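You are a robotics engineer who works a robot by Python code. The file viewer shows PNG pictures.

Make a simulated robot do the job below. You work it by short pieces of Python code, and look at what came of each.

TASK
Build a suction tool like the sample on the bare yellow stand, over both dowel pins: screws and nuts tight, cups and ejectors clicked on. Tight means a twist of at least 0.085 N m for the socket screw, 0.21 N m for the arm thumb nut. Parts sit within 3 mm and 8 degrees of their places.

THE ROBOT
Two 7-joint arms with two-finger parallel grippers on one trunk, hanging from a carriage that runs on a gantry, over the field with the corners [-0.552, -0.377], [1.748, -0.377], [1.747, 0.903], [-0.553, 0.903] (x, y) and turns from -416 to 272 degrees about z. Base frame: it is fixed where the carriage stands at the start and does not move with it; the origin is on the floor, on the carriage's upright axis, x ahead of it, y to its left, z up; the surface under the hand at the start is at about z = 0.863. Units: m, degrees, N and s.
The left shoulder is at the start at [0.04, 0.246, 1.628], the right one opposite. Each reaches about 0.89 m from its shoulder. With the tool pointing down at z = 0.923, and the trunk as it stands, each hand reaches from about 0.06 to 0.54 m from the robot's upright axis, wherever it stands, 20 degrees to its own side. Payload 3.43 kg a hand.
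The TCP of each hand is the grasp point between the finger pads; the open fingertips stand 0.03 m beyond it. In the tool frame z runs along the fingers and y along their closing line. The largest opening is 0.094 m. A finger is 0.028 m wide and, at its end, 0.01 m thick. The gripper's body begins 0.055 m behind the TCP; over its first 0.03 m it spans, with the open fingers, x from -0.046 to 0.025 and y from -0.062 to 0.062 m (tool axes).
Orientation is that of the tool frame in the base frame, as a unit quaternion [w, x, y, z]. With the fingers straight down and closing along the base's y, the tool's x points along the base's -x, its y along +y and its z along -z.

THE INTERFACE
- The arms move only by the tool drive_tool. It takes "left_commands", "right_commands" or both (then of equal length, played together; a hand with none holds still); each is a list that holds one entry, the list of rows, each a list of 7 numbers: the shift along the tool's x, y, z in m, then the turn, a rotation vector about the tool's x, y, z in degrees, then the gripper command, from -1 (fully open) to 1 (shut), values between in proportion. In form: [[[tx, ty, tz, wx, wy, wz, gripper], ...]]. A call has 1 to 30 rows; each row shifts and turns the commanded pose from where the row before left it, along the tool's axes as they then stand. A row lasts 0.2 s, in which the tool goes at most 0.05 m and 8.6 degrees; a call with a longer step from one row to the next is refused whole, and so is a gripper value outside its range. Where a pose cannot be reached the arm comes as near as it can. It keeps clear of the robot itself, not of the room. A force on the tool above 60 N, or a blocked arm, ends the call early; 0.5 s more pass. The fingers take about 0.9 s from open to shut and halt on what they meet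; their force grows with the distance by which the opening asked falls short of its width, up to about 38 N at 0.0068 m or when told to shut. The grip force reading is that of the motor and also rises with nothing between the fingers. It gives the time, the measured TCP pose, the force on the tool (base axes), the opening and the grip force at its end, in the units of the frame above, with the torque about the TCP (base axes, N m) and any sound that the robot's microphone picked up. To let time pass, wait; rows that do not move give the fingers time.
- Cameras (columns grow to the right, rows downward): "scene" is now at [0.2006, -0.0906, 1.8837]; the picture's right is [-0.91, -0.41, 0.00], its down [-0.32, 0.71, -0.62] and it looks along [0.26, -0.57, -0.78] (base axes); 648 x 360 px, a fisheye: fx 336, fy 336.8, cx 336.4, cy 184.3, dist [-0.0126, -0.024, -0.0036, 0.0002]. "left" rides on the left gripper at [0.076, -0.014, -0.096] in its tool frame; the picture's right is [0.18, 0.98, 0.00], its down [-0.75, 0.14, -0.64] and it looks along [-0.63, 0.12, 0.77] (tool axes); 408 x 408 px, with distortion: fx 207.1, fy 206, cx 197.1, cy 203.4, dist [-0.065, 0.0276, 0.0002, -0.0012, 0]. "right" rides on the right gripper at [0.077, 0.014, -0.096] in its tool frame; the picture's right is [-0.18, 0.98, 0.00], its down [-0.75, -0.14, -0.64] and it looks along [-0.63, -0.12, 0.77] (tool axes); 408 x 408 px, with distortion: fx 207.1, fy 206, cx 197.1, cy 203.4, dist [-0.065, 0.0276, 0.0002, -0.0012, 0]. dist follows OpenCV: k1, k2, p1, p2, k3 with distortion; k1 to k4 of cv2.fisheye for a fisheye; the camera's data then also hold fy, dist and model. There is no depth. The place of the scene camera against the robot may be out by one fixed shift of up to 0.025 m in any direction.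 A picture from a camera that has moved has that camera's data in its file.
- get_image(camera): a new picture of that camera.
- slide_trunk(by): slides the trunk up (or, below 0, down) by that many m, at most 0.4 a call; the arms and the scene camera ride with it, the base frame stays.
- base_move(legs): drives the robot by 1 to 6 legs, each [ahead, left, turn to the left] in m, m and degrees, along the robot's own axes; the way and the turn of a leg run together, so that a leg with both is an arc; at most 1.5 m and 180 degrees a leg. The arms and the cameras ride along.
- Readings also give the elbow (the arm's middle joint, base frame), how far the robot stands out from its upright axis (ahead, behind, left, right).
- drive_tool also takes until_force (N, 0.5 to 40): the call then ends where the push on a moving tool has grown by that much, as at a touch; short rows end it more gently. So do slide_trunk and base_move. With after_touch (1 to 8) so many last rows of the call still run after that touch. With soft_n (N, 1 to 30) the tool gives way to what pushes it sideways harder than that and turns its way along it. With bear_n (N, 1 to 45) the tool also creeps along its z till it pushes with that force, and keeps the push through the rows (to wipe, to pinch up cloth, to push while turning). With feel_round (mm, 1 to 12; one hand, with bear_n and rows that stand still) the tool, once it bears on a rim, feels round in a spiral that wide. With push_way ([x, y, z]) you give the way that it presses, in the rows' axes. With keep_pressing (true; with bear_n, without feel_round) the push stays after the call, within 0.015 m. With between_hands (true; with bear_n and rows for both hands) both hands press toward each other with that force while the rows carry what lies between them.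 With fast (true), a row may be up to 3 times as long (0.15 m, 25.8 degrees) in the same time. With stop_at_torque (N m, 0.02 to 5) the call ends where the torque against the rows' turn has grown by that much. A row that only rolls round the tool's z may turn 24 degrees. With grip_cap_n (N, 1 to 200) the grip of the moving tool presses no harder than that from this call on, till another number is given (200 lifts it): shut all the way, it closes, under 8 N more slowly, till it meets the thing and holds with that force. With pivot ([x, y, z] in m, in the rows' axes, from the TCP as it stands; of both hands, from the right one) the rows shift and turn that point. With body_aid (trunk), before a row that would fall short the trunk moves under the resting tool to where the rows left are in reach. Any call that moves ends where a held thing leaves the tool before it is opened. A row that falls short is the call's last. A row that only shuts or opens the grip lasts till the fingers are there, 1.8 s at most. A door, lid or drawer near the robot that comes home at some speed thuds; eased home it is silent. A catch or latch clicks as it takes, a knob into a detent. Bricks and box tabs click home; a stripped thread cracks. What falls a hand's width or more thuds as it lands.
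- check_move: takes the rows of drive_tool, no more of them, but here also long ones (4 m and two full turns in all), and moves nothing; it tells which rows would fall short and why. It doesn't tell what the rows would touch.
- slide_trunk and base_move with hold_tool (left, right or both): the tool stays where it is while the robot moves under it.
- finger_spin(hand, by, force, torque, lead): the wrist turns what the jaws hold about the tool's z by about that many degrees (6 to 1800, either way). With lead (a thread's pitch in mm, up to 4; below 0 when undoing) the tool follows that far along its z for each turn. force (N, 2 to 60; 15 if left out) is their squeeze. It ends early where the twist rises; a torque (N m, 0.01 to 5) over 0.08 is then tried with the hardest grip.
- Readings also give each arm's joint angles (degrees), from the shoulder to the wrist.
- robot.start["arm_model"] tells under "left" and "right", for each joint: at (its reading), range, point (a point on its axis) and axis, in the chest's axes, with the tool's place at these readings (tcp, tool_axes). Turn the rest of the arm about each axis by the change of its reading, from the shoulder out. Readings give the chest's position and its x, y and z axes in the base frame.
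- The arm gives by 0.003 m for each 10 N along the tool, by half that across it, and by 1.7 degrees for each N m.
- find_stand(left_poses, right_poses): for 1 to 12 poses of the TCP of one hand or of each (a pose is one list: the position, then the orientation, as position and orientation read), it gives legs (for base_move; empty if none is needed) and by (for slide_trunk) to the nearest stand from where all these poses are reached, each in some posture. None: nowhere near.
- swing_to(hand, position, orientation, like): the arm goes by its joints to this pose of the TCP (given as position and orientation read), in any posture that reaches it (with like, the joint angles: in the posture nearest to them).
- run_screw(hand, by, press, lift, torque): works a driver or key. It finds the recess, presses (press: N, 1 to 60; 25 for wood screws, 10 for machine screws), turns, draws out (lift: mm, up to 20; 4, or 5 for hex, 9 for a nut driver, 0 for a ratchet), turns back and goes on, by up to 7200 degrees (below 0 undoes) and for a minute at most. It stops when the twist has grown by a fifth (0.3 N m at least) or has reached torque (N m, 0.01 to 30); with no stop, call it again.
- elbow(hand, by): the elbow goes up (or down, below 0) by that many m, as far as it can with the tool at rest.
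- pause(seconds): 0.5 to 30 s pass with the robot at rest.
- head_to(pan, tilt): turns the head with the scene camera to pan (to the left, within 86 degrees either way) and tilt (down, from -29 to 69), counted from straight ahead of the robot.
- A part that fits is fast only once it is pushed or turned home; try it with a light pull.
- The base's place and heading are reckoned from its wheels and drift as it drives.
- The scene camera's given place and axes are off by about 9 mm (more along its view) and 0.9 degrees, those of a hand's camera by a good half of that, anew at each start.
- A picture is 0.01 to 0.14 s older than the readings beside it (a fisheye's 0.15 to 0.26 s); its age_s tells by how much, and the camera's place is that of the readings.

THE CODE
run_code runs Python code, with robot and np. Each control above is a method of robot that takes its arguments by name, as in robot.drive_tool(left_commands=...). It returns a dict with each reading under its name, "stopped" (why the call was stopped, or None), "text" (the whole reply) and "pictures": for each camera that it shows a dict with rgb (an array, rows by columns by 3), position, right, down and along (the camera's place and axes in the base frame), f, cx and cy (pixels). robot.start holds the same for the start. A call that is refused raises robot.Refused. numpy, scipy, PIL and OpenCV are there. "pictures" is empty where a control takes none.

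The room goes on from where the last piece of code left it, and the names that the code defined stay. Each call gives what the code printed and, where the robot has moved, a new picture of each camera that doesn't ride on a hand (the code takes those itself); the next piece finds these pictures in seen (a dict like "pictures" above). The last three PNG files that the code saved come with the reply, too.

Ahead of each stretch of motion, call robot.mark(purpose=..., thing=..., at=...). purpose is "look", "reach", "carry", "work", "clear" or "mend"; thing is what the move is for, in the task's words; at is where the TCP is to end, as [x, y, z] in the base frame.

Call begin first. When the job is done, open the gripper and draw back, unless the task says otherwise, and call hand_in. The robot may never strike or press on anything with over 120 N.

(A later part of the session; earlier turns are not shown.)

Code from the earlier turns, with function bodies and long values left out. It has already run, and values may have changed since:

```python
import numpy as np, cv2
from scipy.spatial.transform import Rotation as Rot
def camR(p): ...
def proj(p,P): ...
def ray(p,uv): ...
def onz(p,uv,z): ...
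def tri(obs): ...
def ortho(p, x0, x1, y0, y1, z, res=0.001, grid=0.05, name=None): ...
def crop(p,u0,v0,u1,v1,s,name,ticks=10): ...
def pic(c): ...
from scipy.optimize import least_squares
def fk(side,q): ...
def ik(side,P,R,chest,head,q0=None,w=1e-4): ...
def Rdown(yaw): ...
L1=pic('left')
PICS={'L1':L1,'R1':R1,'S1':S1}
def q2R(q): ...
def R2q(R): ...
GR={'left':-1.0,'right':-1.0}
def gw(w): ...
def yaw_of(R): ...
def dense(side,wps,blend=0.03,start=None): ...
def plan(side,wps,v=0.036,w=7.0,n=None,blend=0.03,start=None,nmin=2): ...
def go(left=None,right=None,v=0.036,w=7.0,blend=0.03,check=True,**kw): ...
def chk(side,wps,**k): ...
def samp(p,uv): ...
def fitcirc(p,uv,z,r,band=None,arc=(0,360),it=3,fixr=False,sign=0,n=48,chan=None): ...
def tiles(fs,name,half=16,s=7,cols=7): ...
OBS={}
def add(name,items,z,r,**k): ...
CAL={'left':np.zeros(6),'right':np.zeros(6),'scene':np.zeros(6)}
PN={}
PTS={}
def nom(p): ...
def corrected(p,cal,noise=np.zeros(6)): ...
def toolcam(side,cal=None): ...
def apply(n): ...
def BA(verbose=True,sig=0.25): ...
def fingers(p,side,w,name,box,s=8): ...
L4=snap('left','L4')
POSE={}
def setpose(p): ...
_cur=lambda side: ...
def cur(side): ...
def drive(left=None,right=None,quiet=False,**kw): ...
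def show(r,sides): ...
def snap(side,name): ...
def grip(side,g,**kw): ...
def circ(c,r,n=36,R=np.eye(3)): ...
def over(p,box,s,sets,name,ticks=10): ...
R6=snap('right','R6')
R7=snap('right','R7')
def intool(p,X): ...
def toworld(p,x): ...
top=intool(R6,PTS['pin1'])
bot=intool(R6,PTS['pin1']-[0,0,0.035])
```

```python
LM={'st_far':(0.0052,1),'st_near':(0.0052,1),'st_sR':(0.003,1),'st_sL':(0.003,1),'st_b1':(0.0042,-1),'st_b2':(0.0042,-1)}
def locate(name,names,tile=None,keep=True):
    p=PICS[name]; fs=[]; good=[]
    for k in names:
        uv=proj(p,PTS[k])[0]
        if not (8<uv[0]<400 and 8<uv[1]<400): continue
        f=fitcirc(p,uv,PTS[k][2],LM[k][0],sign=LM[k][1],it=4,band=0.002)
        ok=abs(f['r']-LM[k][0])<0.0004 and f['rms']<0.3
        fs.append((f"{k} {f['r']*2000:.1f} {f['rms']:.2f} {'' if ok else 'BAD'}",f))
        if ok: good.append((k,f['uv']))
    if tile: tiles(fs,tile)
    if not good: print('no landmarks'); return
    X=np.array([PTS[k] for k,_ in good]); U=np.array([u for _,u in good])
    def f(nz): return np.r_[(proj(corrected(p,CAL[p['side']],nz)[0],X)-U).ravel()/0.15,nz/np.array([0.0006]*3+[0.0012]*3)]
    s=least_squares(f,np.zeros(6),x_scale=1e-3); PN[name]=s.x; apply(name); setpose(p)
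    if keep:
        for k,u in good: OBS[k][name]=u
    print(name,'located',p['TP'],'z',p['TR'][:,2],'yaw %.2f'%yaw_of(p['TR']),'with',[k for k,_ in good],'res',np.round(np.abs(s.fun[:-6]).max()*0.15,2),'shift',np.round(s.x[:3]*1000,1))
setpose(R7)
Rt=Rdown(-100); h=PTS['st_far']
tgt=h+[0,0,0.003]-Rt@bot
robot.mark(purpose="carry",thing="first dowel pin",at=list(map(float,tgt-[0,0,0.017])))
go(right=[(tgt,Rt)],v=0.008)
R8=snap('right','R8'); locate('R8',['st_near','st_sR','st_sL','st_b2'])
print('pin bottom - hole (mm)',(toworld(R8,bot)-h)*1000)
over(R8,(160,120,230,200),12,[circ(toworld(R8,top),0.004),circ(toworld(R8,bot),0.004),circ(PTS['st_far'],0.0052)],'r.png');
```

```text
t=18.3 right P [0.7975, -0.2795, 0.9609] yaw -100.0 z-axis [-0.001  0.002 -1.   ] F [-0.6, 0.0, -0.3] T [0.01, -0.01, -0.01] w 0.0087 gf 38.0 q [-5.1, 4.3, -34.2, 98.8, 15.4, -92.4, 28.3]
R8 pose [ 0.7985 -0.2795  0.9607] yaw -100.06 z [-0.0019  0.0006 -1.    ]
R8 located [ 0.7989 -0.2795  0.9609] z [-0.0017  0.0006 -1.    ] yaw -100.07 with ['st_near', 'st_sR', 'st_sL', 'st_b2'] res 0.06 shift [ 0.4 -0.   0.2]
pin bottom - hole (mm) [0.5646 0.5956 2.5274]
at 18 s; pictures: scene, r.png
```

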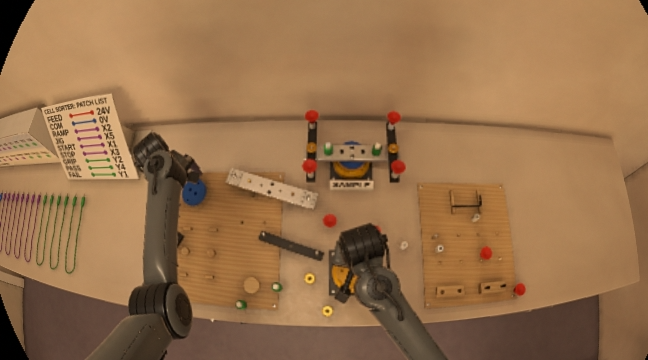

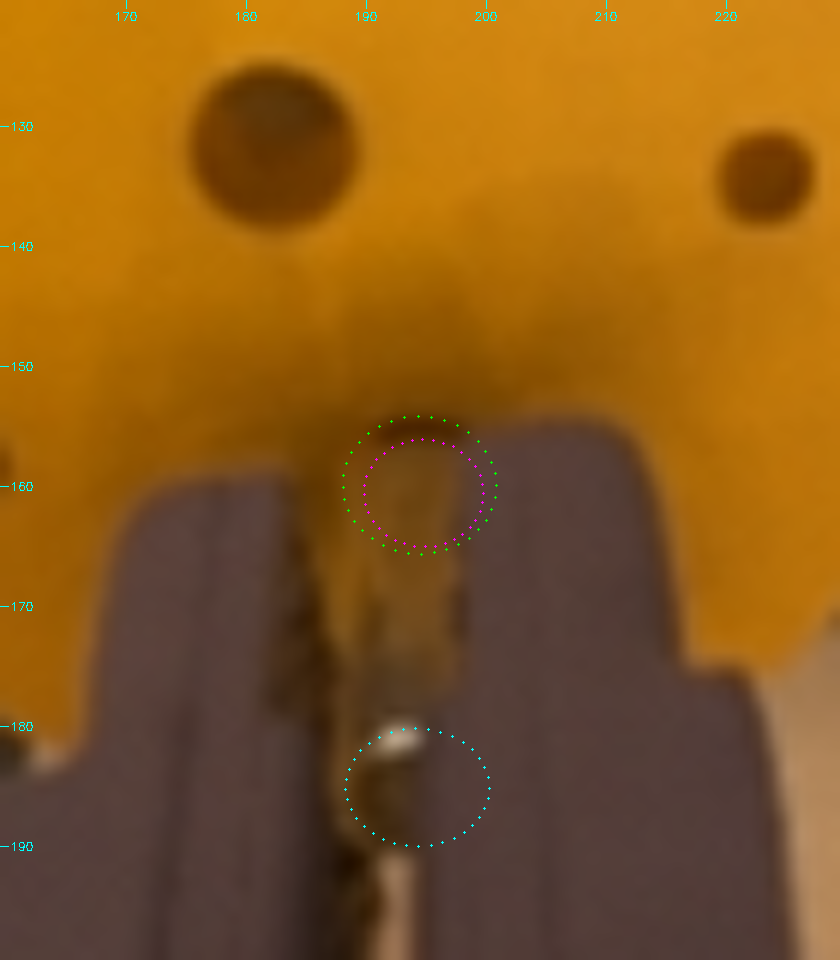

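```python
def down_rows(side,corr,depth,step=0.002,first=0.001,g=None):
    P,R=cur(side); g=GR[side] if g is None else g
    c=R.T@np.array([corr[0],corr[1],-first]); dz=R.T@np.array([0,0,-1.])
    n=int(np.ceil((depth-first)/step))
    return [list(map(float,np.r_[c,0,0,0,g]))]+[list(map(float,np.r_[dz*(depth-first)/n,0,0,0,g]))]*n
e=toworld(R8,bot)-h
robot.mark(purpose="work",thing="first dowel pin into the stand",at=[0.798,-0.28,0.943])
r=drive(right=down_rows('right',-e,0.021),until_force=8)
R9=snap('right','R9'); locate('R9',['st_near','st_sR','st_sL','st_b2'])
print('pin bottom - hole (mm)',(toworld(R9,bot)-h)*1000)
over(R9,(160,120,230,200),12,[circ(toworld(R9,top),0.004),circ(PTS['st_far'],0.0052)],'r.png');
```

```text
t=21.1 right P [0.7968, -0.2799, 0.9434] yaw -100.1 z-axis [ 0.002  0.001 -1.   ] F [1.6, 1.5, -0.8] T [0.02, -0.04, 0.01] w 0.0087 gf 37.5 q [-5.6, 3.4, -33.1, 96.1, 15.0, -89.6, 27.5]
  stopped: stopped in row 11 (right hand): the force on the tool changed by as much as was asked; the commanded pose now lies on the row's line, as far along as the tool got | ["stopped in row 11 (right hand): the force on the tool changed by as much as was asked; the commanded pose now lies on the row's line, as far along as the tool got"]
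R9 pose [ 0.797  -0.2787  0.9445] yaw -100.07 z [ 0.0016  0.0011 -1.    ]
R9 located [ 0.7981 -0.2794  0.944 ] z [ 0.0025  0.0007 -1.    ] yaw -100.06 with ['st_near', 'st_sR', 'st_sL', 'st_b2'] res 0.15 shift [ 1.  -0.6 -0.5]
pin bottom - hole (mm) [  0.0395   0.7363 -14.352 ]
at 21 s; pictures: scene, r.png
```

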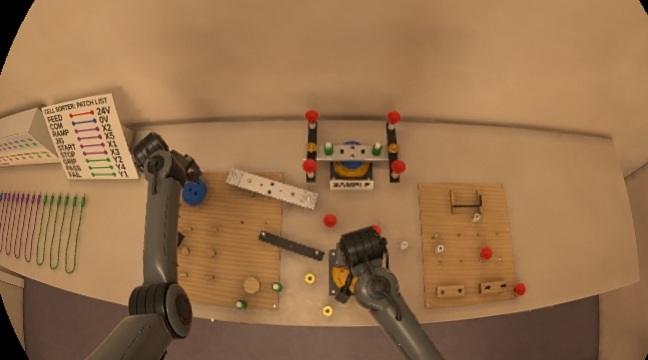

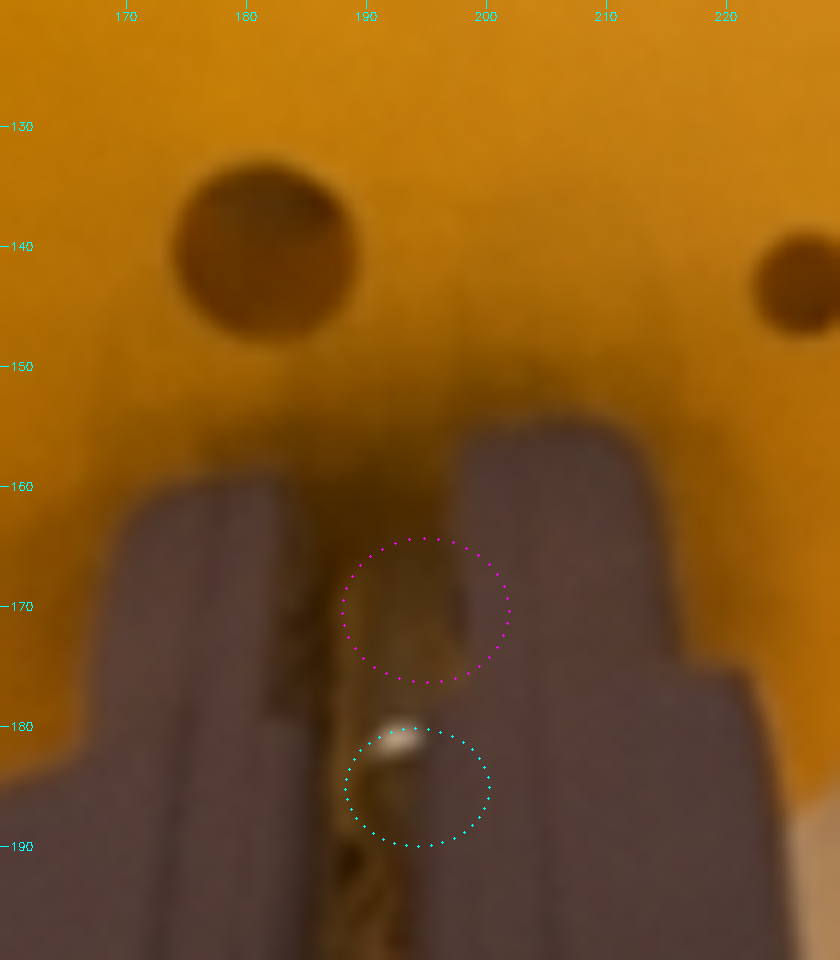

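```python
P,R=cur('right'); p2=PTS['pin2']
robot.mark(purpose="clear",thing="first dowel pin",at=[P[0],P[1],0.97])
grip('right',gw(0.024),quiet=True)
robot.mark(purpose="reach",thing="second dowel pin",at=[p2[0],p2[1],0.916])
POSE['right']=(P,R)
go(right=[((P[0],P[1],0.975),R),((p2[0]+0.03,p2[1]+0.01,0.965),Rdown(-78)),((p2[0],p2[1],0.95),Rdown(-75))],v=0.036,blend=0.015)
R10=snap('right','R10')
LM.update(sp_a=(0.0043,1),sp_b=(0.0043,1),sp_c=(0.0043,1))
locate('R10',['sp_a','sp_b','sp_c','st_b1','st_b2','st_sR'],'t.png')
over(R10,(150,100,250,200),10,[circ(p2,0.004),circ(p2-[0,0,0.035],0.005)],'r.png');
```

```text
t=24.2 right P [0.5755, -0.3565, 0.9496] yaw -75.1 z-axis [ 0.002  0.003 -1.   ] F [-1.1, -0.2, 0.2] T [-0.02, 0.0, 0.02] w 0.0238 gf 0.2 q [-0.9, -0.5, 8.2, 91.2, -6.0, -90.5, -17.9]
R10 pose [ 0.5747 -0.3548  0.9501] yaw -75.04 z [ 0.0067  0.003  -1.    ]
R10 located [ 0.575  -0.3555  0.9499] z [ 0.0061  0.0021 -1.    ] yaw -75.18 with ['sp_a', 'sp_b', 'sp_c', 'st_b1'] res 0.32 shift [ 0.6 -0.6 -0.3]
at 24 s; pictures: scene, t.png, r.png
```

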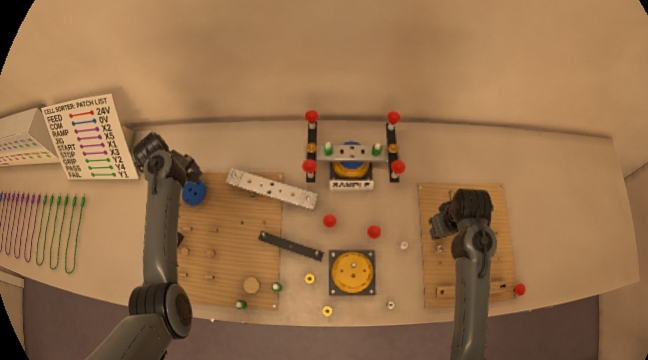

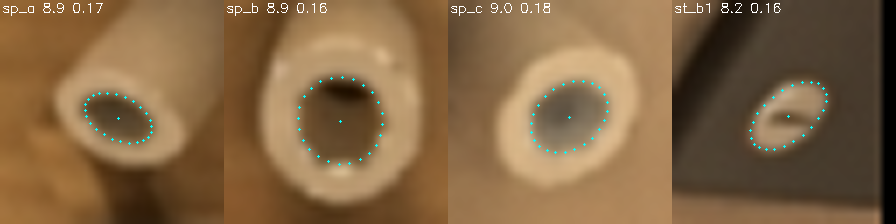

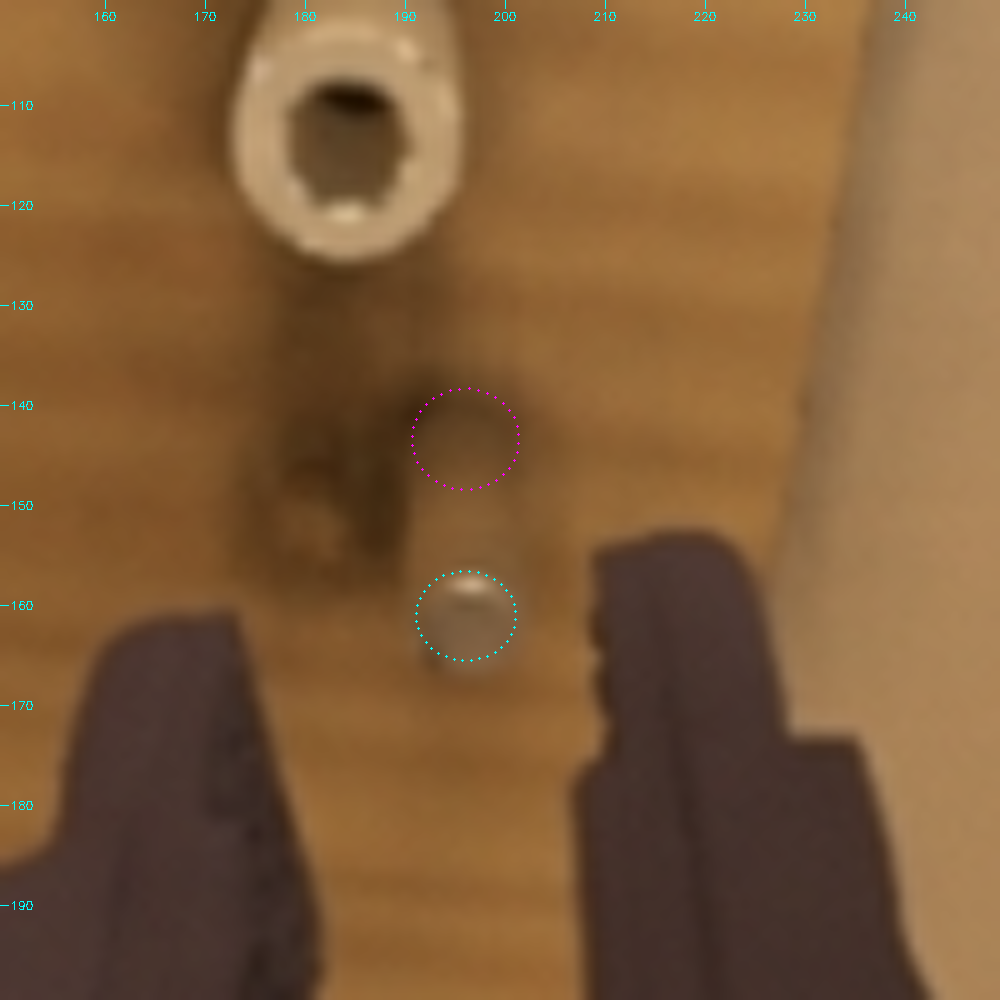

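```python
p2=onz(R10,(196.2,161.8),0.8984); print(p2)
go(right=[((p2[0],p2[1],0.935),Rdown(-75)),((p2[0],p2[1],0.916),Rdown(-75))],v=0.015,quiet=True)
grip('right',1.0)
R11=snap('right','R11'); locate('R11',['sp_a','sp_b','sp_c','st_b1'])
top=intool(R11,p2); bot=intool(R11,p2-[0,0,0.035]); print(top,bot); top[1]=bot[1]=0
P,R=cur('right'); h=PTS['st_near']; Rt=Rdown(-90)
tgt=h+[0,0,0.005]-Rt@bot
robot.mark(purpose="carry",thing="second dowel pin",at=list(map(float,tgt)))
go(right=[((P[0],P[1],0.965),R),((0.76,-0.262,0.975),Rdown(-88)),(tgt+[0,0,0.008],Rt),(tgt,Rt)],v=0.033,blend=0.025)
R12=snap('right','R12'); locate('R12',['st_sR','st_sL','st_b2','sp_c'])
print('pin bottom - hole (mm)',(toworld(R12,bot)-h)*1000)
over(R12,(150,120,240,210),11,[circ(toworld(R12,top),0.004),circ(toworld(R12,bot),0.004),circ(h,0.0052)],'r.png');
```

```text
[ 0.5766 -0.3563  0.8984]
t=26.2 right P [0.5749, -0.3564, 0.9155] yaw -74.6 z-axis [-0.005  0.004 -1.   ] F [1.2, 0.2, 1.2] T [-0.03, -0.04, 0.01] w 0.0086 gf 38.0 q [-0.2, 0.7, 6.4, 85.0, -5.6, -85.0, -17.1]
R11 pose [ 0.5777 -0.3573  0.9176] yaw -74.61 z [-0.0037  0.0017 -1.    ]
R11 located [ 0.5767 -0.3569  0.9165] z [-0.0042  0.0028 -1.    ] yaw -74.63 with ['sp_a', 'sp_b', 'sp_c'] res 0.29 shift [-1.   0.3 -1. ]
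[0.0005 0.0001 0.0181] [0.0004 0.0002 0.0531]
t=28.7 right P [0.7978, -0.2564, 0.964] yaw -90.1 z-axis [-0.004 -0.004 -1.   ] F [0.8, 0.2, 0.5] T [-0.01, 0.0, -0.01] w 0.0086 gf 38.3 q [-7.9, 6.6, -35.4, 102.8, 10.7, -92.5, 24.5]
R12 pose [ 0.7994 -0.2564  0.9637] yaw -89.95 z [-0.0026 -0.0043 -1.    ]
R12 located [ 0.7992 -0.256   0.9641] z [-0.0027 -0.0039 -1.    ] yaw -89.99 with ['st_sR', 'st_sL', 'st_b2'] res 0.13 shift [-0.2  0.4  0.5]
pin bottom - hole (mm) [ 0.9386 -0.5189  4.6195]
at 29 s; pictures: scene, r.png
```

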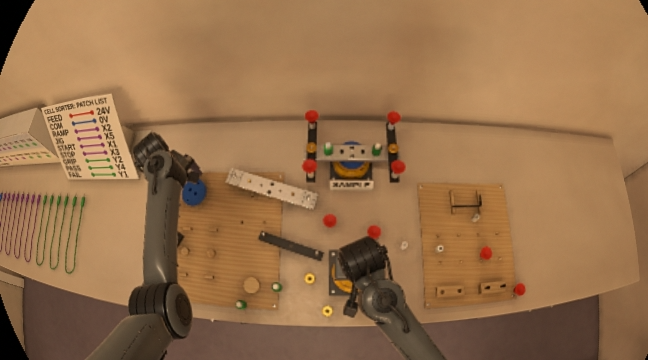

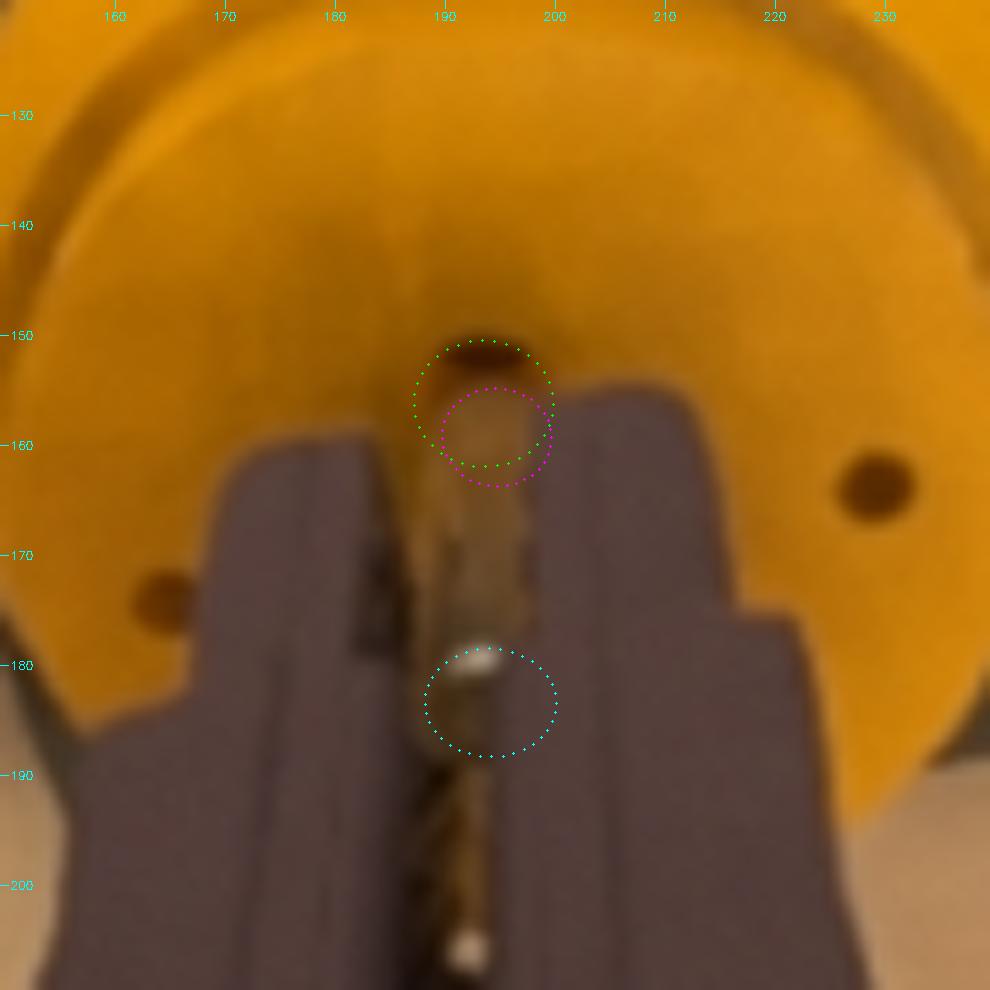

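```python
e=toworld(R12,bot)-h
robot.mark(purpose="work",thing="second dowel pin into the stand",at=[0.798,-0.255,0.945])
r=drive(right=down_rows('right',-e,0.024,first=0.002),until_force=10)
R13=snap('right','R13'); locate('R13',['st_sL','st_b2','sp_c'])
print('pin bottom - hole (mm)',(toworld(R13,bot)-h)*1000)
over(R13,(150,120,240,220),10,[circ(toworld(R13,top),0.004),circ(h,0.0052)],'r.png');
```

```text
t=31.8 right P [0.7974, -0.2564, 0.9442] yaw -90.1 z-axis [-0.004 -0.004 -1.   ] F [0.5, 0.6, 1.2] T [0.03, -0.03, -0.01] w 0.0086 gf 37.7 q [-8.2, 5.9, -34.7, 99.5, 10.4, -89.4, 23.9]
  stopped: stopped in row 12 (right hand): the force on the tool changed by as much as was asked; the commanded pose now lies on the row's line, as far along as the tool got | ["stopped in row 12 (right hand): the force on the tool changed by as much as was asked; the commanded pose now lies on the row's line, as far along as the tool got"]
R13 pose [ 0.7987 -0.2553  0.9442] yaw -90.17 z [-0.0027 -0.0023 -1.    ]
R13 located [ 0.7984 -0.2557  0.9437] z [-0.0027 -0.0022 -1.    ] yaw -90.13 with ['st_sL', 'st_b2', 'sp_c'] res 0.08 shift [-0.4 -0.4 -0.5]
pin bottom - hole (mm) [  0.1192  -0.1437 -15.7829]
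at 32 s; pictures: scene, r.png
```

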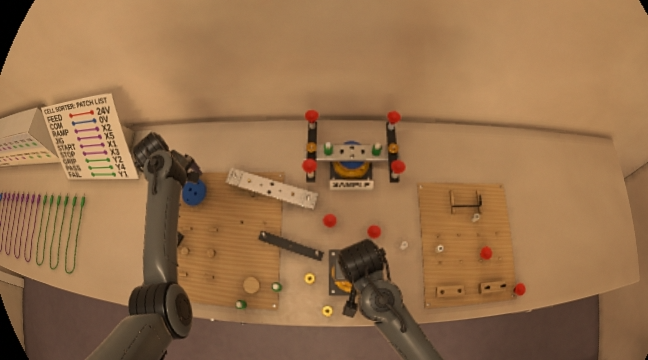

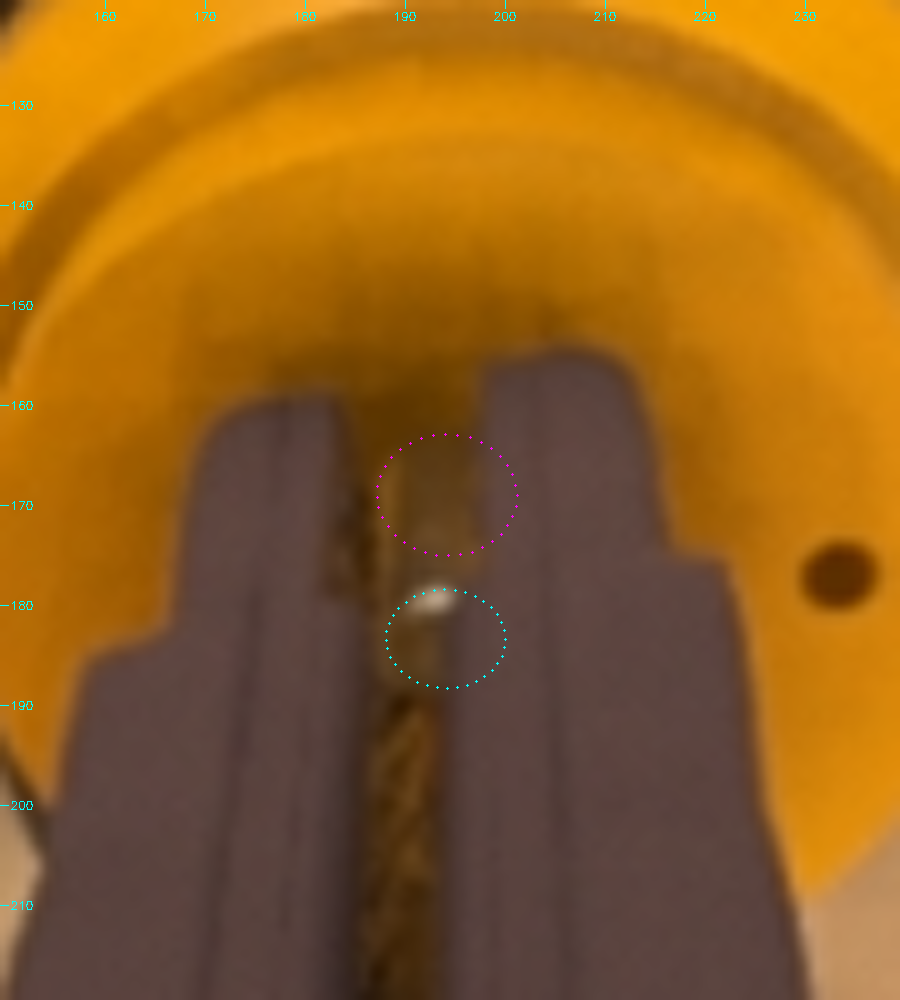

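```python
def C_(c,r,n=32,arc=(0,360),sign=0,only=None):
    a=np.radians(np.linspace(arc[0],arc[1],n,endpoint=(arc[1]-arc[0]<360)))
    return (np.array(c)+r*np.c_[np.cos(a),np.sin(a),0*a], np.c_[np.cos(a),np.sin(a),0*a], sign, only)
def L_(a,b,nrm,n=20,sign=0,only=None):
    return (np.linspace(a,b,n),np.tile(np.array(nrm,float),(n,1)),sign,only)
def fitmodel(names,model,t0,R0_,par0=(),bands=(3,2,1.5,1.5),free=(0,1,2,3,4,5),prior=None,masks=None,cams=None,verbose=True):
    x=np.r_[np.zeros(6),par0]; idx=list(free)+list(range(6,len(x)))
    cams=cams or {n:PICS[n] for n in names}
    def pose(x): return t0+x[:3], Rot.from_rotvec(x[3:6]).as_matrix()@R0_
    for band in bands:
        t,R=pose(x); M=model(x[6:]); data=[]
        for n in names:
            p=cams[n]
            for ci,(Pc,Nc,sg,only) in enumerate(M):
                if only is not None and n not in only: continue
                W=t+Pc@R.T; uv=proj(p,W); Tn=np.cross(Nc,[0,0,1.]) if abs(Nc[0,2])<0.5 else np.gradient(Pc,axis=0)/np.linalg.norm(np.gradient(Pc,axis=0),axis=1)[:,None]
                tg=proj(p,W+1e-4*Tn@R.T)-uv; nn=np.c_[tg[:,1],-tg[:,0]]; nn/=np.linalg.norm(nn,axis=1)[:,None]+1e-12
                nn*=np.sign(((proj(p,W+1e-4*Nc@R.T)-uv)*nn).sum(1))[:,None]
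                ss=np.linspace(-band,band,25)
                I=samp(PICS[n],(uv[:,None]+nn[:,None]*ss[None,:,None]).reshape(-1,2)).reshape(len(uv),25,3)
                D=np.gradient(I,axis=1)/(ss[1]-ss[0])
                g=D@np.array(sg,float) if np.ndim(sg) else (np.linalg.norm(D,axis=2) if sg==0 else sg*D.sum(2)/1.7)
                j=np.clip(np.argmax(g,1),1,23); i=np.arange(len(uv)); y0,y1,y2=g[i,j-1],g[i,j],g[i,j+1]
                d=ss[j]+np.clip(0.5*(y0-y2)/(y0-2*y1+y2-1e-9),-1,1)*(ss[1]-ss[0])
                w=np.clip(y1/12,0,1)*((j>1)&(j<23))*((uv>3)&(uv<404)).all(1)
                if masks and n in masks: w=w*masks[n](uv)
                data.append((p,ci,uv+nn*d[:,None],nn,w))
        def f(z):
            xx=x.copy(); xx[idx]=z; t,R=pose(xx); M=model(xx[6:])
            r=[w*((proj(p,t+M[ci][0]@R.T)-E)*nn).sum(1) for p,ci,E,nn,w in data]
            if prior: r.append(prior(t,R,xx[6:]))
            return np.concatenate(r)
        s=least_squares(f,x[idx],x_scale=1e-3,loss='soft_l1',f_scale=0.25); x[idx]=s.x
    t,R=pose(x)
    if verbose:
        sd=np.sqrt(np.diag(np.linalg.pinv(s.jac.T@s.jac)))*0.3
        print('fit t',t,'x-axis',R[:,0],'z-axis',R[:,2],'ang %.2f'%np.degrees(np.arctan2(R[1,0],R[0,0])),'par',x[6:],'rms %.2f'%np.sqrt(np.mean(s.fun**2)),'sd',np.round(sd*1000,2))
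    return t,R,x[6:]
def mpts(model,t,R,par,n=None): return [t+c[0]@R.T for c in model(par) if c[3] is None or n is None or n in c[3]]
def frame(xa,za):
    za=np.array(za,float)/np.linalg.norm(za); xa=np.array(xa,float); xa=xa-za*(xa@za); xa/=np.linalg.norm(xa); return np.c_[xa,np.cross(za,xa),za]
BA(verbose=['dh1','dh2','dh3','dh4','st_far','st_near'])
t0=np.mean([PTS[k] for k in ('dh1','dh2','dh3','dh4')],0); xa=PTS['dh4']-PTS['dh3']; Rd=frame(xa,np.cross(xa,PTS['dh1']-PTS['dh2']))
def discm(q): return [C_((0,0.0125,0),q[1],sign=1),C_((0,-0.0125,0),q[1],sign=1),C_((0.028,0,0),q[2],20,sign=1),C_((-0.028,0,0),q[2],20,sign=1),C_((0,0,0),q[0],60,(170,370),(1,0,-1),('L4',)),C_((0,0,-q[3]),q[0],30,(45,135),(1,0,-1),('L4',))]
td,Rd,pd=fitmodel(['L4','L1'],discm,t0,Rd,(0.038,0.0053,0.0032,0.012))
over(L4,(135,95,255,200),10,mpts(discm,td,Rd,pd),'l.png'); over(L1,(355,100,408,160),14,mpts(discm,td,Rd,pd),'l1.png');
```

```text
left [-1.2 -3.9 -0.9] [0.02 0.13 0.26] +- [0.5 0.6 0.9] [0.17 0.15 0.1 ]
right [ 2.1  0.3 -1.7] [-0.4   0.03  0.03] +- [0.4 0.4 0.7] [0.14 0.12 0.08]
scene [-0. -0. -0.] [-0. -0. -0.] +- [20. 20. 20.] [0.69 0.69 0.69]
st_far [ 0.7981 -0.2801  0.9067] [0.4 0.5 0.9] {'R3': 0.07, 'R4': 0.08, 'R7': 0.12}
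st_near [ 0.798  -0.255   0.9068] [0.4 0.5 0.9] {'R3': 0.03, 'R7': 0.05, 'R8': 0.03, 'R9': 0.05}
dh1 [ 1.2431 -0.4714  0.8823] [1.4 0.8 2.4] {'L1': 0.09, 'L4': 0.04}
dh2 [ 1.2644 -0.4844  0.8787] [1.8 1.  2.8] {'L1': 0.02, 'L4': 0.01}
dh3 [ 1.2396 -0.5022  0.8827] [1.3 1.  2.1] {'L1': 0.15, 'L3': 0.17, 'L4': 0.06}
dh4 [ 1.2679 -0.4536  0.8782] [1.9 0.8 3. ] {'L1': 0.06, 'L4': 0.04}
{'R2': [0.6, 0.2, 0.3], 'R3': [-0.4, 0.1, -0.1], 'R4': [-0.1, 0.6, 0.5], 'R5': [0.4, -0.2, 0.2], 'R6': [0.3, -0.3, -0.1], 'R7': [-0.4, 0.2, -0.2], 'R8': [0.2, 0.1, 0.2], 'R9': [0.9, -0.5, -0.3]}
fit t [ 1.2534 -0.4778  0.8811] x-axis [ 0.5066  0.8573 -0.0918] z-axis [0.1717 0.004  0.9851] ang 59.42 par [0.0403 0.0053 0.0033 0.012 ] rms 0.15 sd [0.12 0.06 0.21 3.31 3.02 2.55 0.08 0.04 0.06 0.25]
at 32 s; pictures: l.png, l1.png
```

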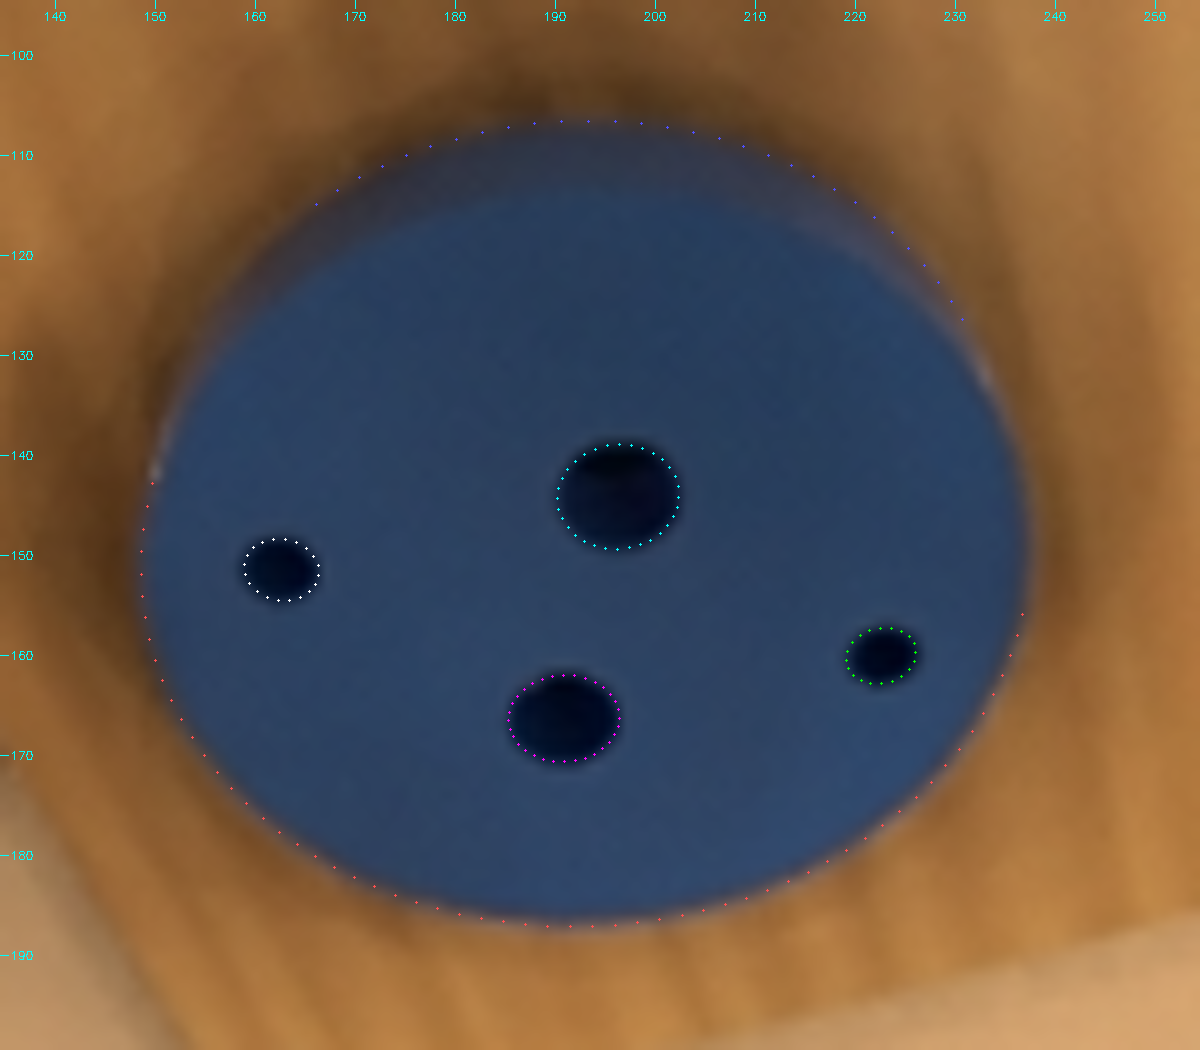

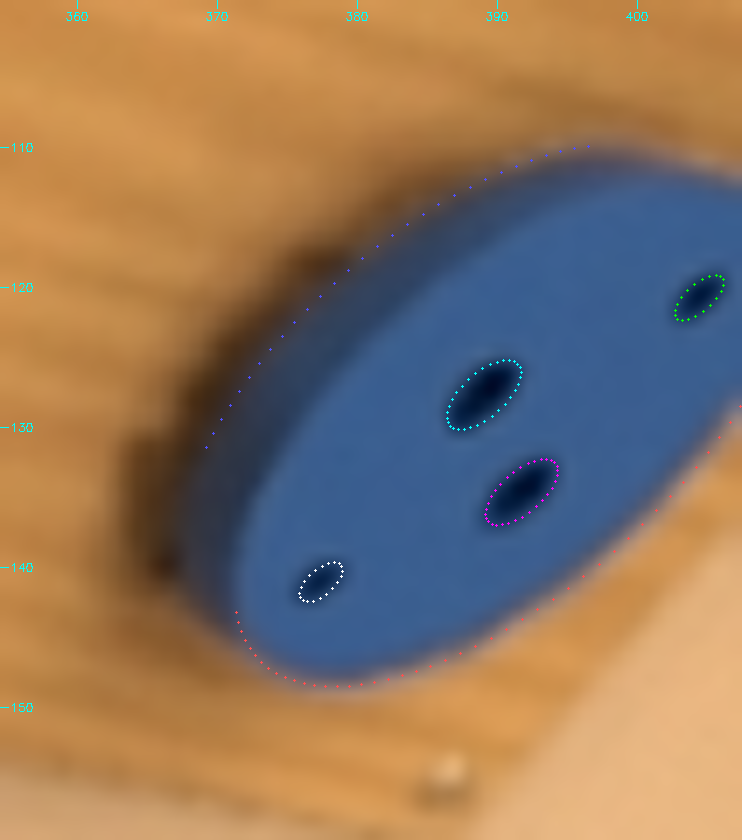

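```python
def toolR_for(Rp,ang=0):
    # tool z against the part's z, closing line along the part's x turned by ang
    y=Rp@np.array([np.cos(np.radians(ang)),np.sin(np.radians(ang)),0]); z=-Rp[:,2]; return np.c_[np.cross(y,z),y,z]
Rg=toolR_for(Rd); n_=Rd[:,2]; Pg=td+n_*(0.03-0.0085); print(Pg,yaw_of(Rg))
P,R=cur('right')
robot.mark(purpose="clear",thing="second dowel pin",at=[P[0],P[1],0.975])
grip('right',gw(0.024),quiet=True); POSE['right']=(P,R)
setpose(L4)
robot.mark(purpose="reach",thing="blue adapter disc (left hand) and socket screw (right hand)",at=list(map(float,Pg)))
go(left=[(Pg+n_*0.03,Rg),(Pg+n_*0.012,Rg)],right=[((P[0],P[1],0.975),R),((0.50,-0.225,0.965),Rdown(-90)),((0.44,-0.215,0.955),Rdown(-90))],blend=0.015)
L5=snap('left','L5'); R14=snap('right','R14')
def discm(q): return [C_((0,0.0125,0),0.0053,sign=1),C_((0,-0.0125,0),0.0053,sign=1),C_((0.028,0,0),0.0033,20,sign=1),C_((-0.028,0,0),0.0033,20,sign=1),C_((0,0,0),0.0402,40,(215,325),(1,0,-1)),C_((0,0,-q[0]),0.0402,30,(45,135),(1,0,-1))]
td5,Rd5,pd5=fitmodel(['L5'],discm,td,Rd,(0.012,))
print('in tool',intool(L5,td5),L5['TR'].T@Rd5[:,2],L5['TR'].T@Rd5[:,0])
over(L5,(110,100,290,240),7,mpts(discm,td5,Rd5,pd5),'l.png'); crop(R14,0,0,408,300,3.5,'r.png',20);
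```

```text
[ 1.2571 -0.4777  0.9023] -30.580656923106794
t=35.4 left P [1.2588, -0.4782, 0.9161] yaw -30.4 z-axis [-0.166 -0.004 -0.986] F [-0.7, -0.5, 3.6] T [0.16, -0.12, 0.03] w 0.0938 gf 0.1 q [31.0, 2.3, 30.1, 45.8, 21.3, -77.4, 12.6]
t=35.4 right P [0.4385, -0.2163, 0.9553] yaw -90.0 z-axis [ 0.001 -0.004 -1.   ] F [0.2, -0.3, 0.2] T [-0.02, -0.01, 0.02] w 0.0245 gf 0.1 q [-11.5, -9.3, 37.3, 105.3, -4.7, -90.5, -34.5]
L5 pose [ 1.2586 -0.4789  0.9158] yaw -30.40 z [-0.1668 -0.0046 -0.986 ]
R14 pose [ 0.4394 -0.2152  0.9559] yaw -89.96 z [ 0.0037 -0.0039 -1.    ]
fit t [ 1.2505 -0.4763  0.887 ] x-axis [ 0.5369  0.8416 -0.0592] z-axis [ 0.1823 -0.0472  0.9821] ang 57.47 par [0.0002] rms 0.13 sd [ 0.48  0.48  1.49 30.21 21.13 16.31  1.83]
in tool [0.0041 0.0008 0.0297] [-0.0403 -0.0364 -0.9985] [-0.0325  0.9989 -0.0351]
at 35 s; pictures: scene, l.png, r.png
```

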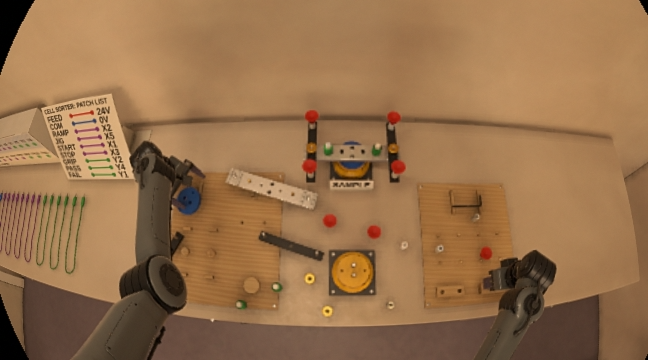

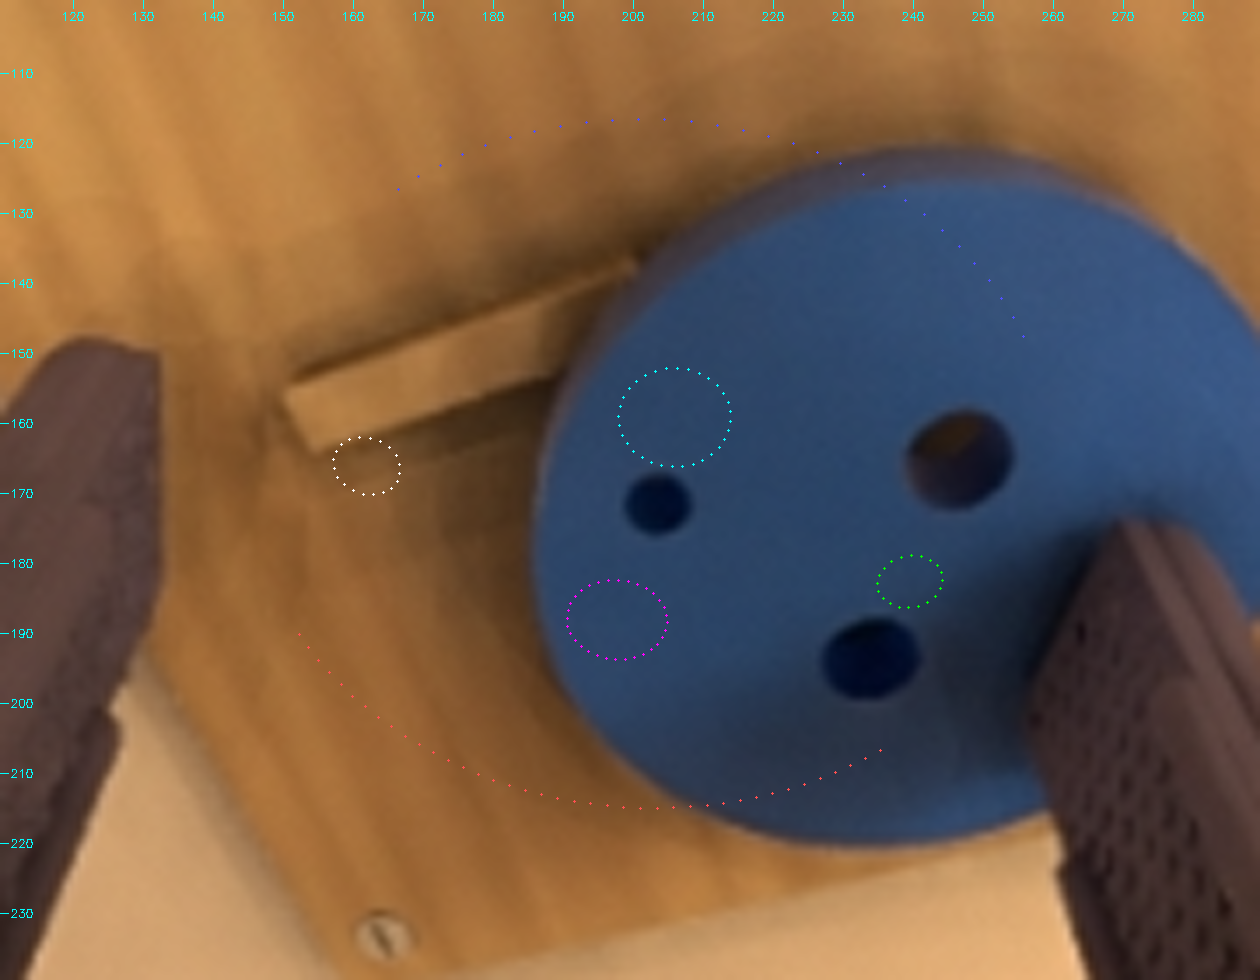

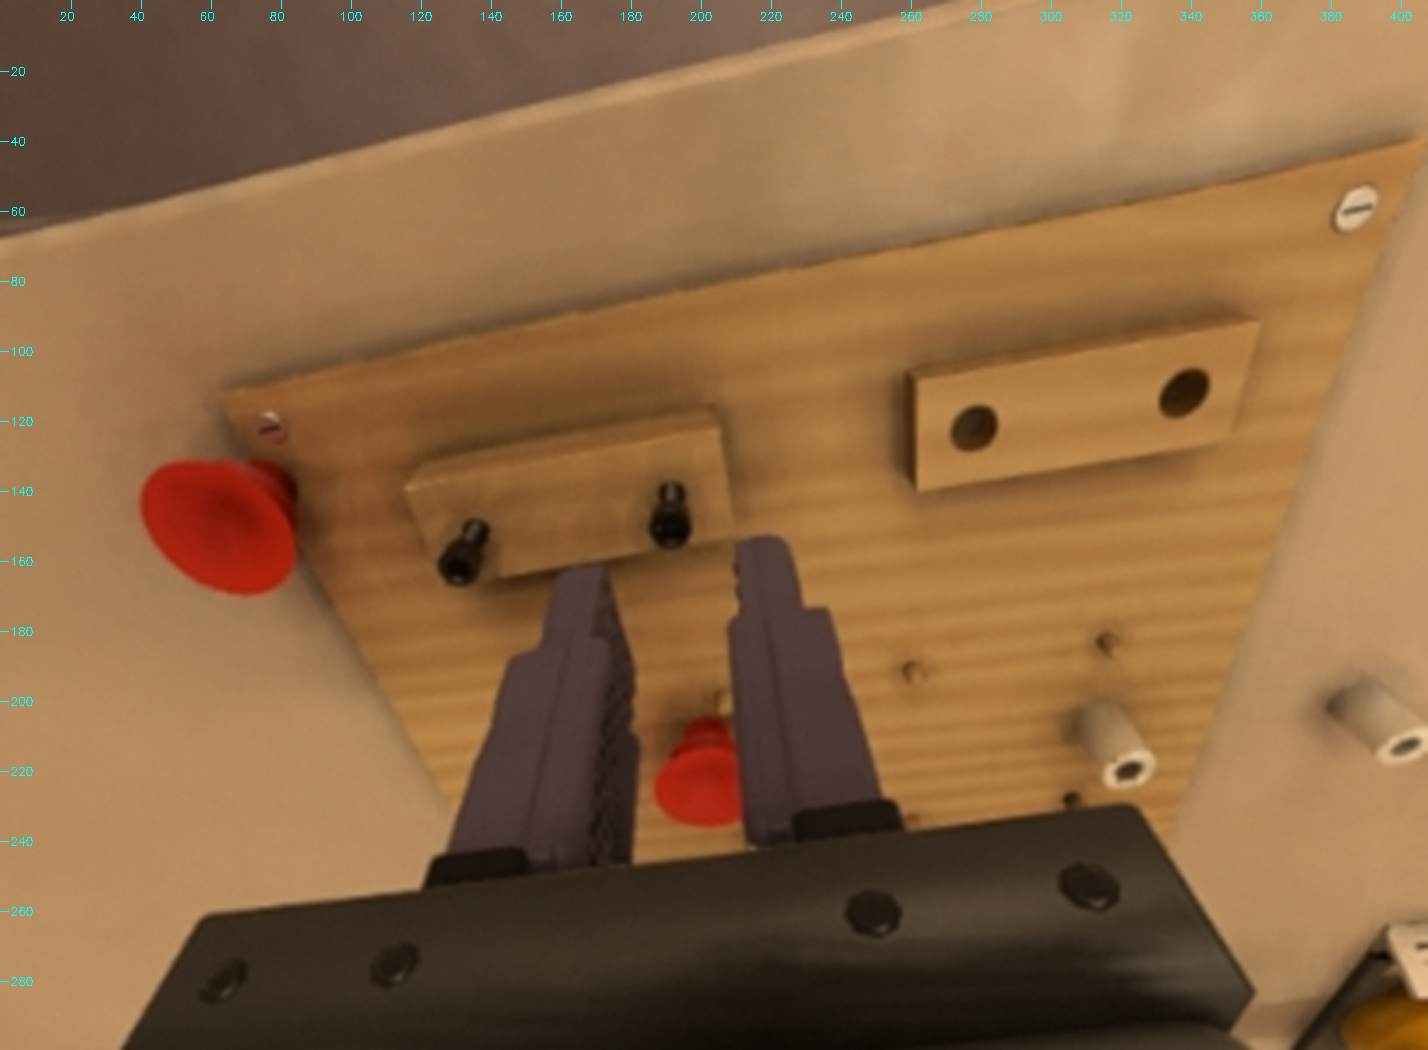

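```python
a=onz(L5,(246.7,165),0.882); b=onz(L5,(234,193.6),0.879); c=onz(L5,(203.6,171.6),0.883)
t0=(a+b)/2; R0d=frame(t0-c,Rd[:,2])
def discm2(q): return [C_((0,0.0125,0),0.0053,sign=1),C_((0,-0.0125,0),0.0053,sign=1),C_((-0.028,0,0),0.0033,20,sign=1),C_((0,0,0),0.0402,40,(185,295),(1,0,-1)),C_((0,0,-q[0]),0.0402,30,(45,135),(1,0,-1))]
td5,Rd5,pd5=fitmodel(['L5'],discm2,t0,R0d,(0.012,))
over(L5,(140,100,320,240),7,mpts(discm2,td5,Rd5,pd5),'l.png')
P,R=cur('left')
robot.mark(purpose="mend",thing="blue adapter disc",at=[td5[0],td5[1],0.93])
go(left=[(P-R[:,2]*0.012,R),(td5+Rd5[:,2]*0.048,toolR_for(Rd5))],v=0.015,blend=0.008)
L6=snap('left','L6')
over(L6,(110,80,310,240),7,mpts(discm2,td5,Rd5,pd5),'l2.png');
```

```text
fit t [ 1.2662 -0.4519  0.8804] x-axis [ 0.5647  0.8194 -0.0985] z-axis [0.1202 0.0364 0.9921] ang 55.43 par [0.0113] rms 0.22 sd [0.1  0.04 0.2  5.25 3.74 2.77 0.33]
t=36.6 left P [1.2738, -0.4504, 0.926] yaw -34.6 z-axis [-0.126 -0.036 -0.991] F [-0.1, -0.6, 0.3] T [-0.01, -0.01, 0.02] w 0.0939 gf 0.0 q [23.1, 0.5, 29.2, 60.0, 21.3, -81.4, 7.8]
L6 pose [ 1.2734 -0.4509  0.9283] yaw -34.68 z [-0.1292 -0.0384 -0.9909]
at 37 s; pictures: scene, l.png, l2.png
```

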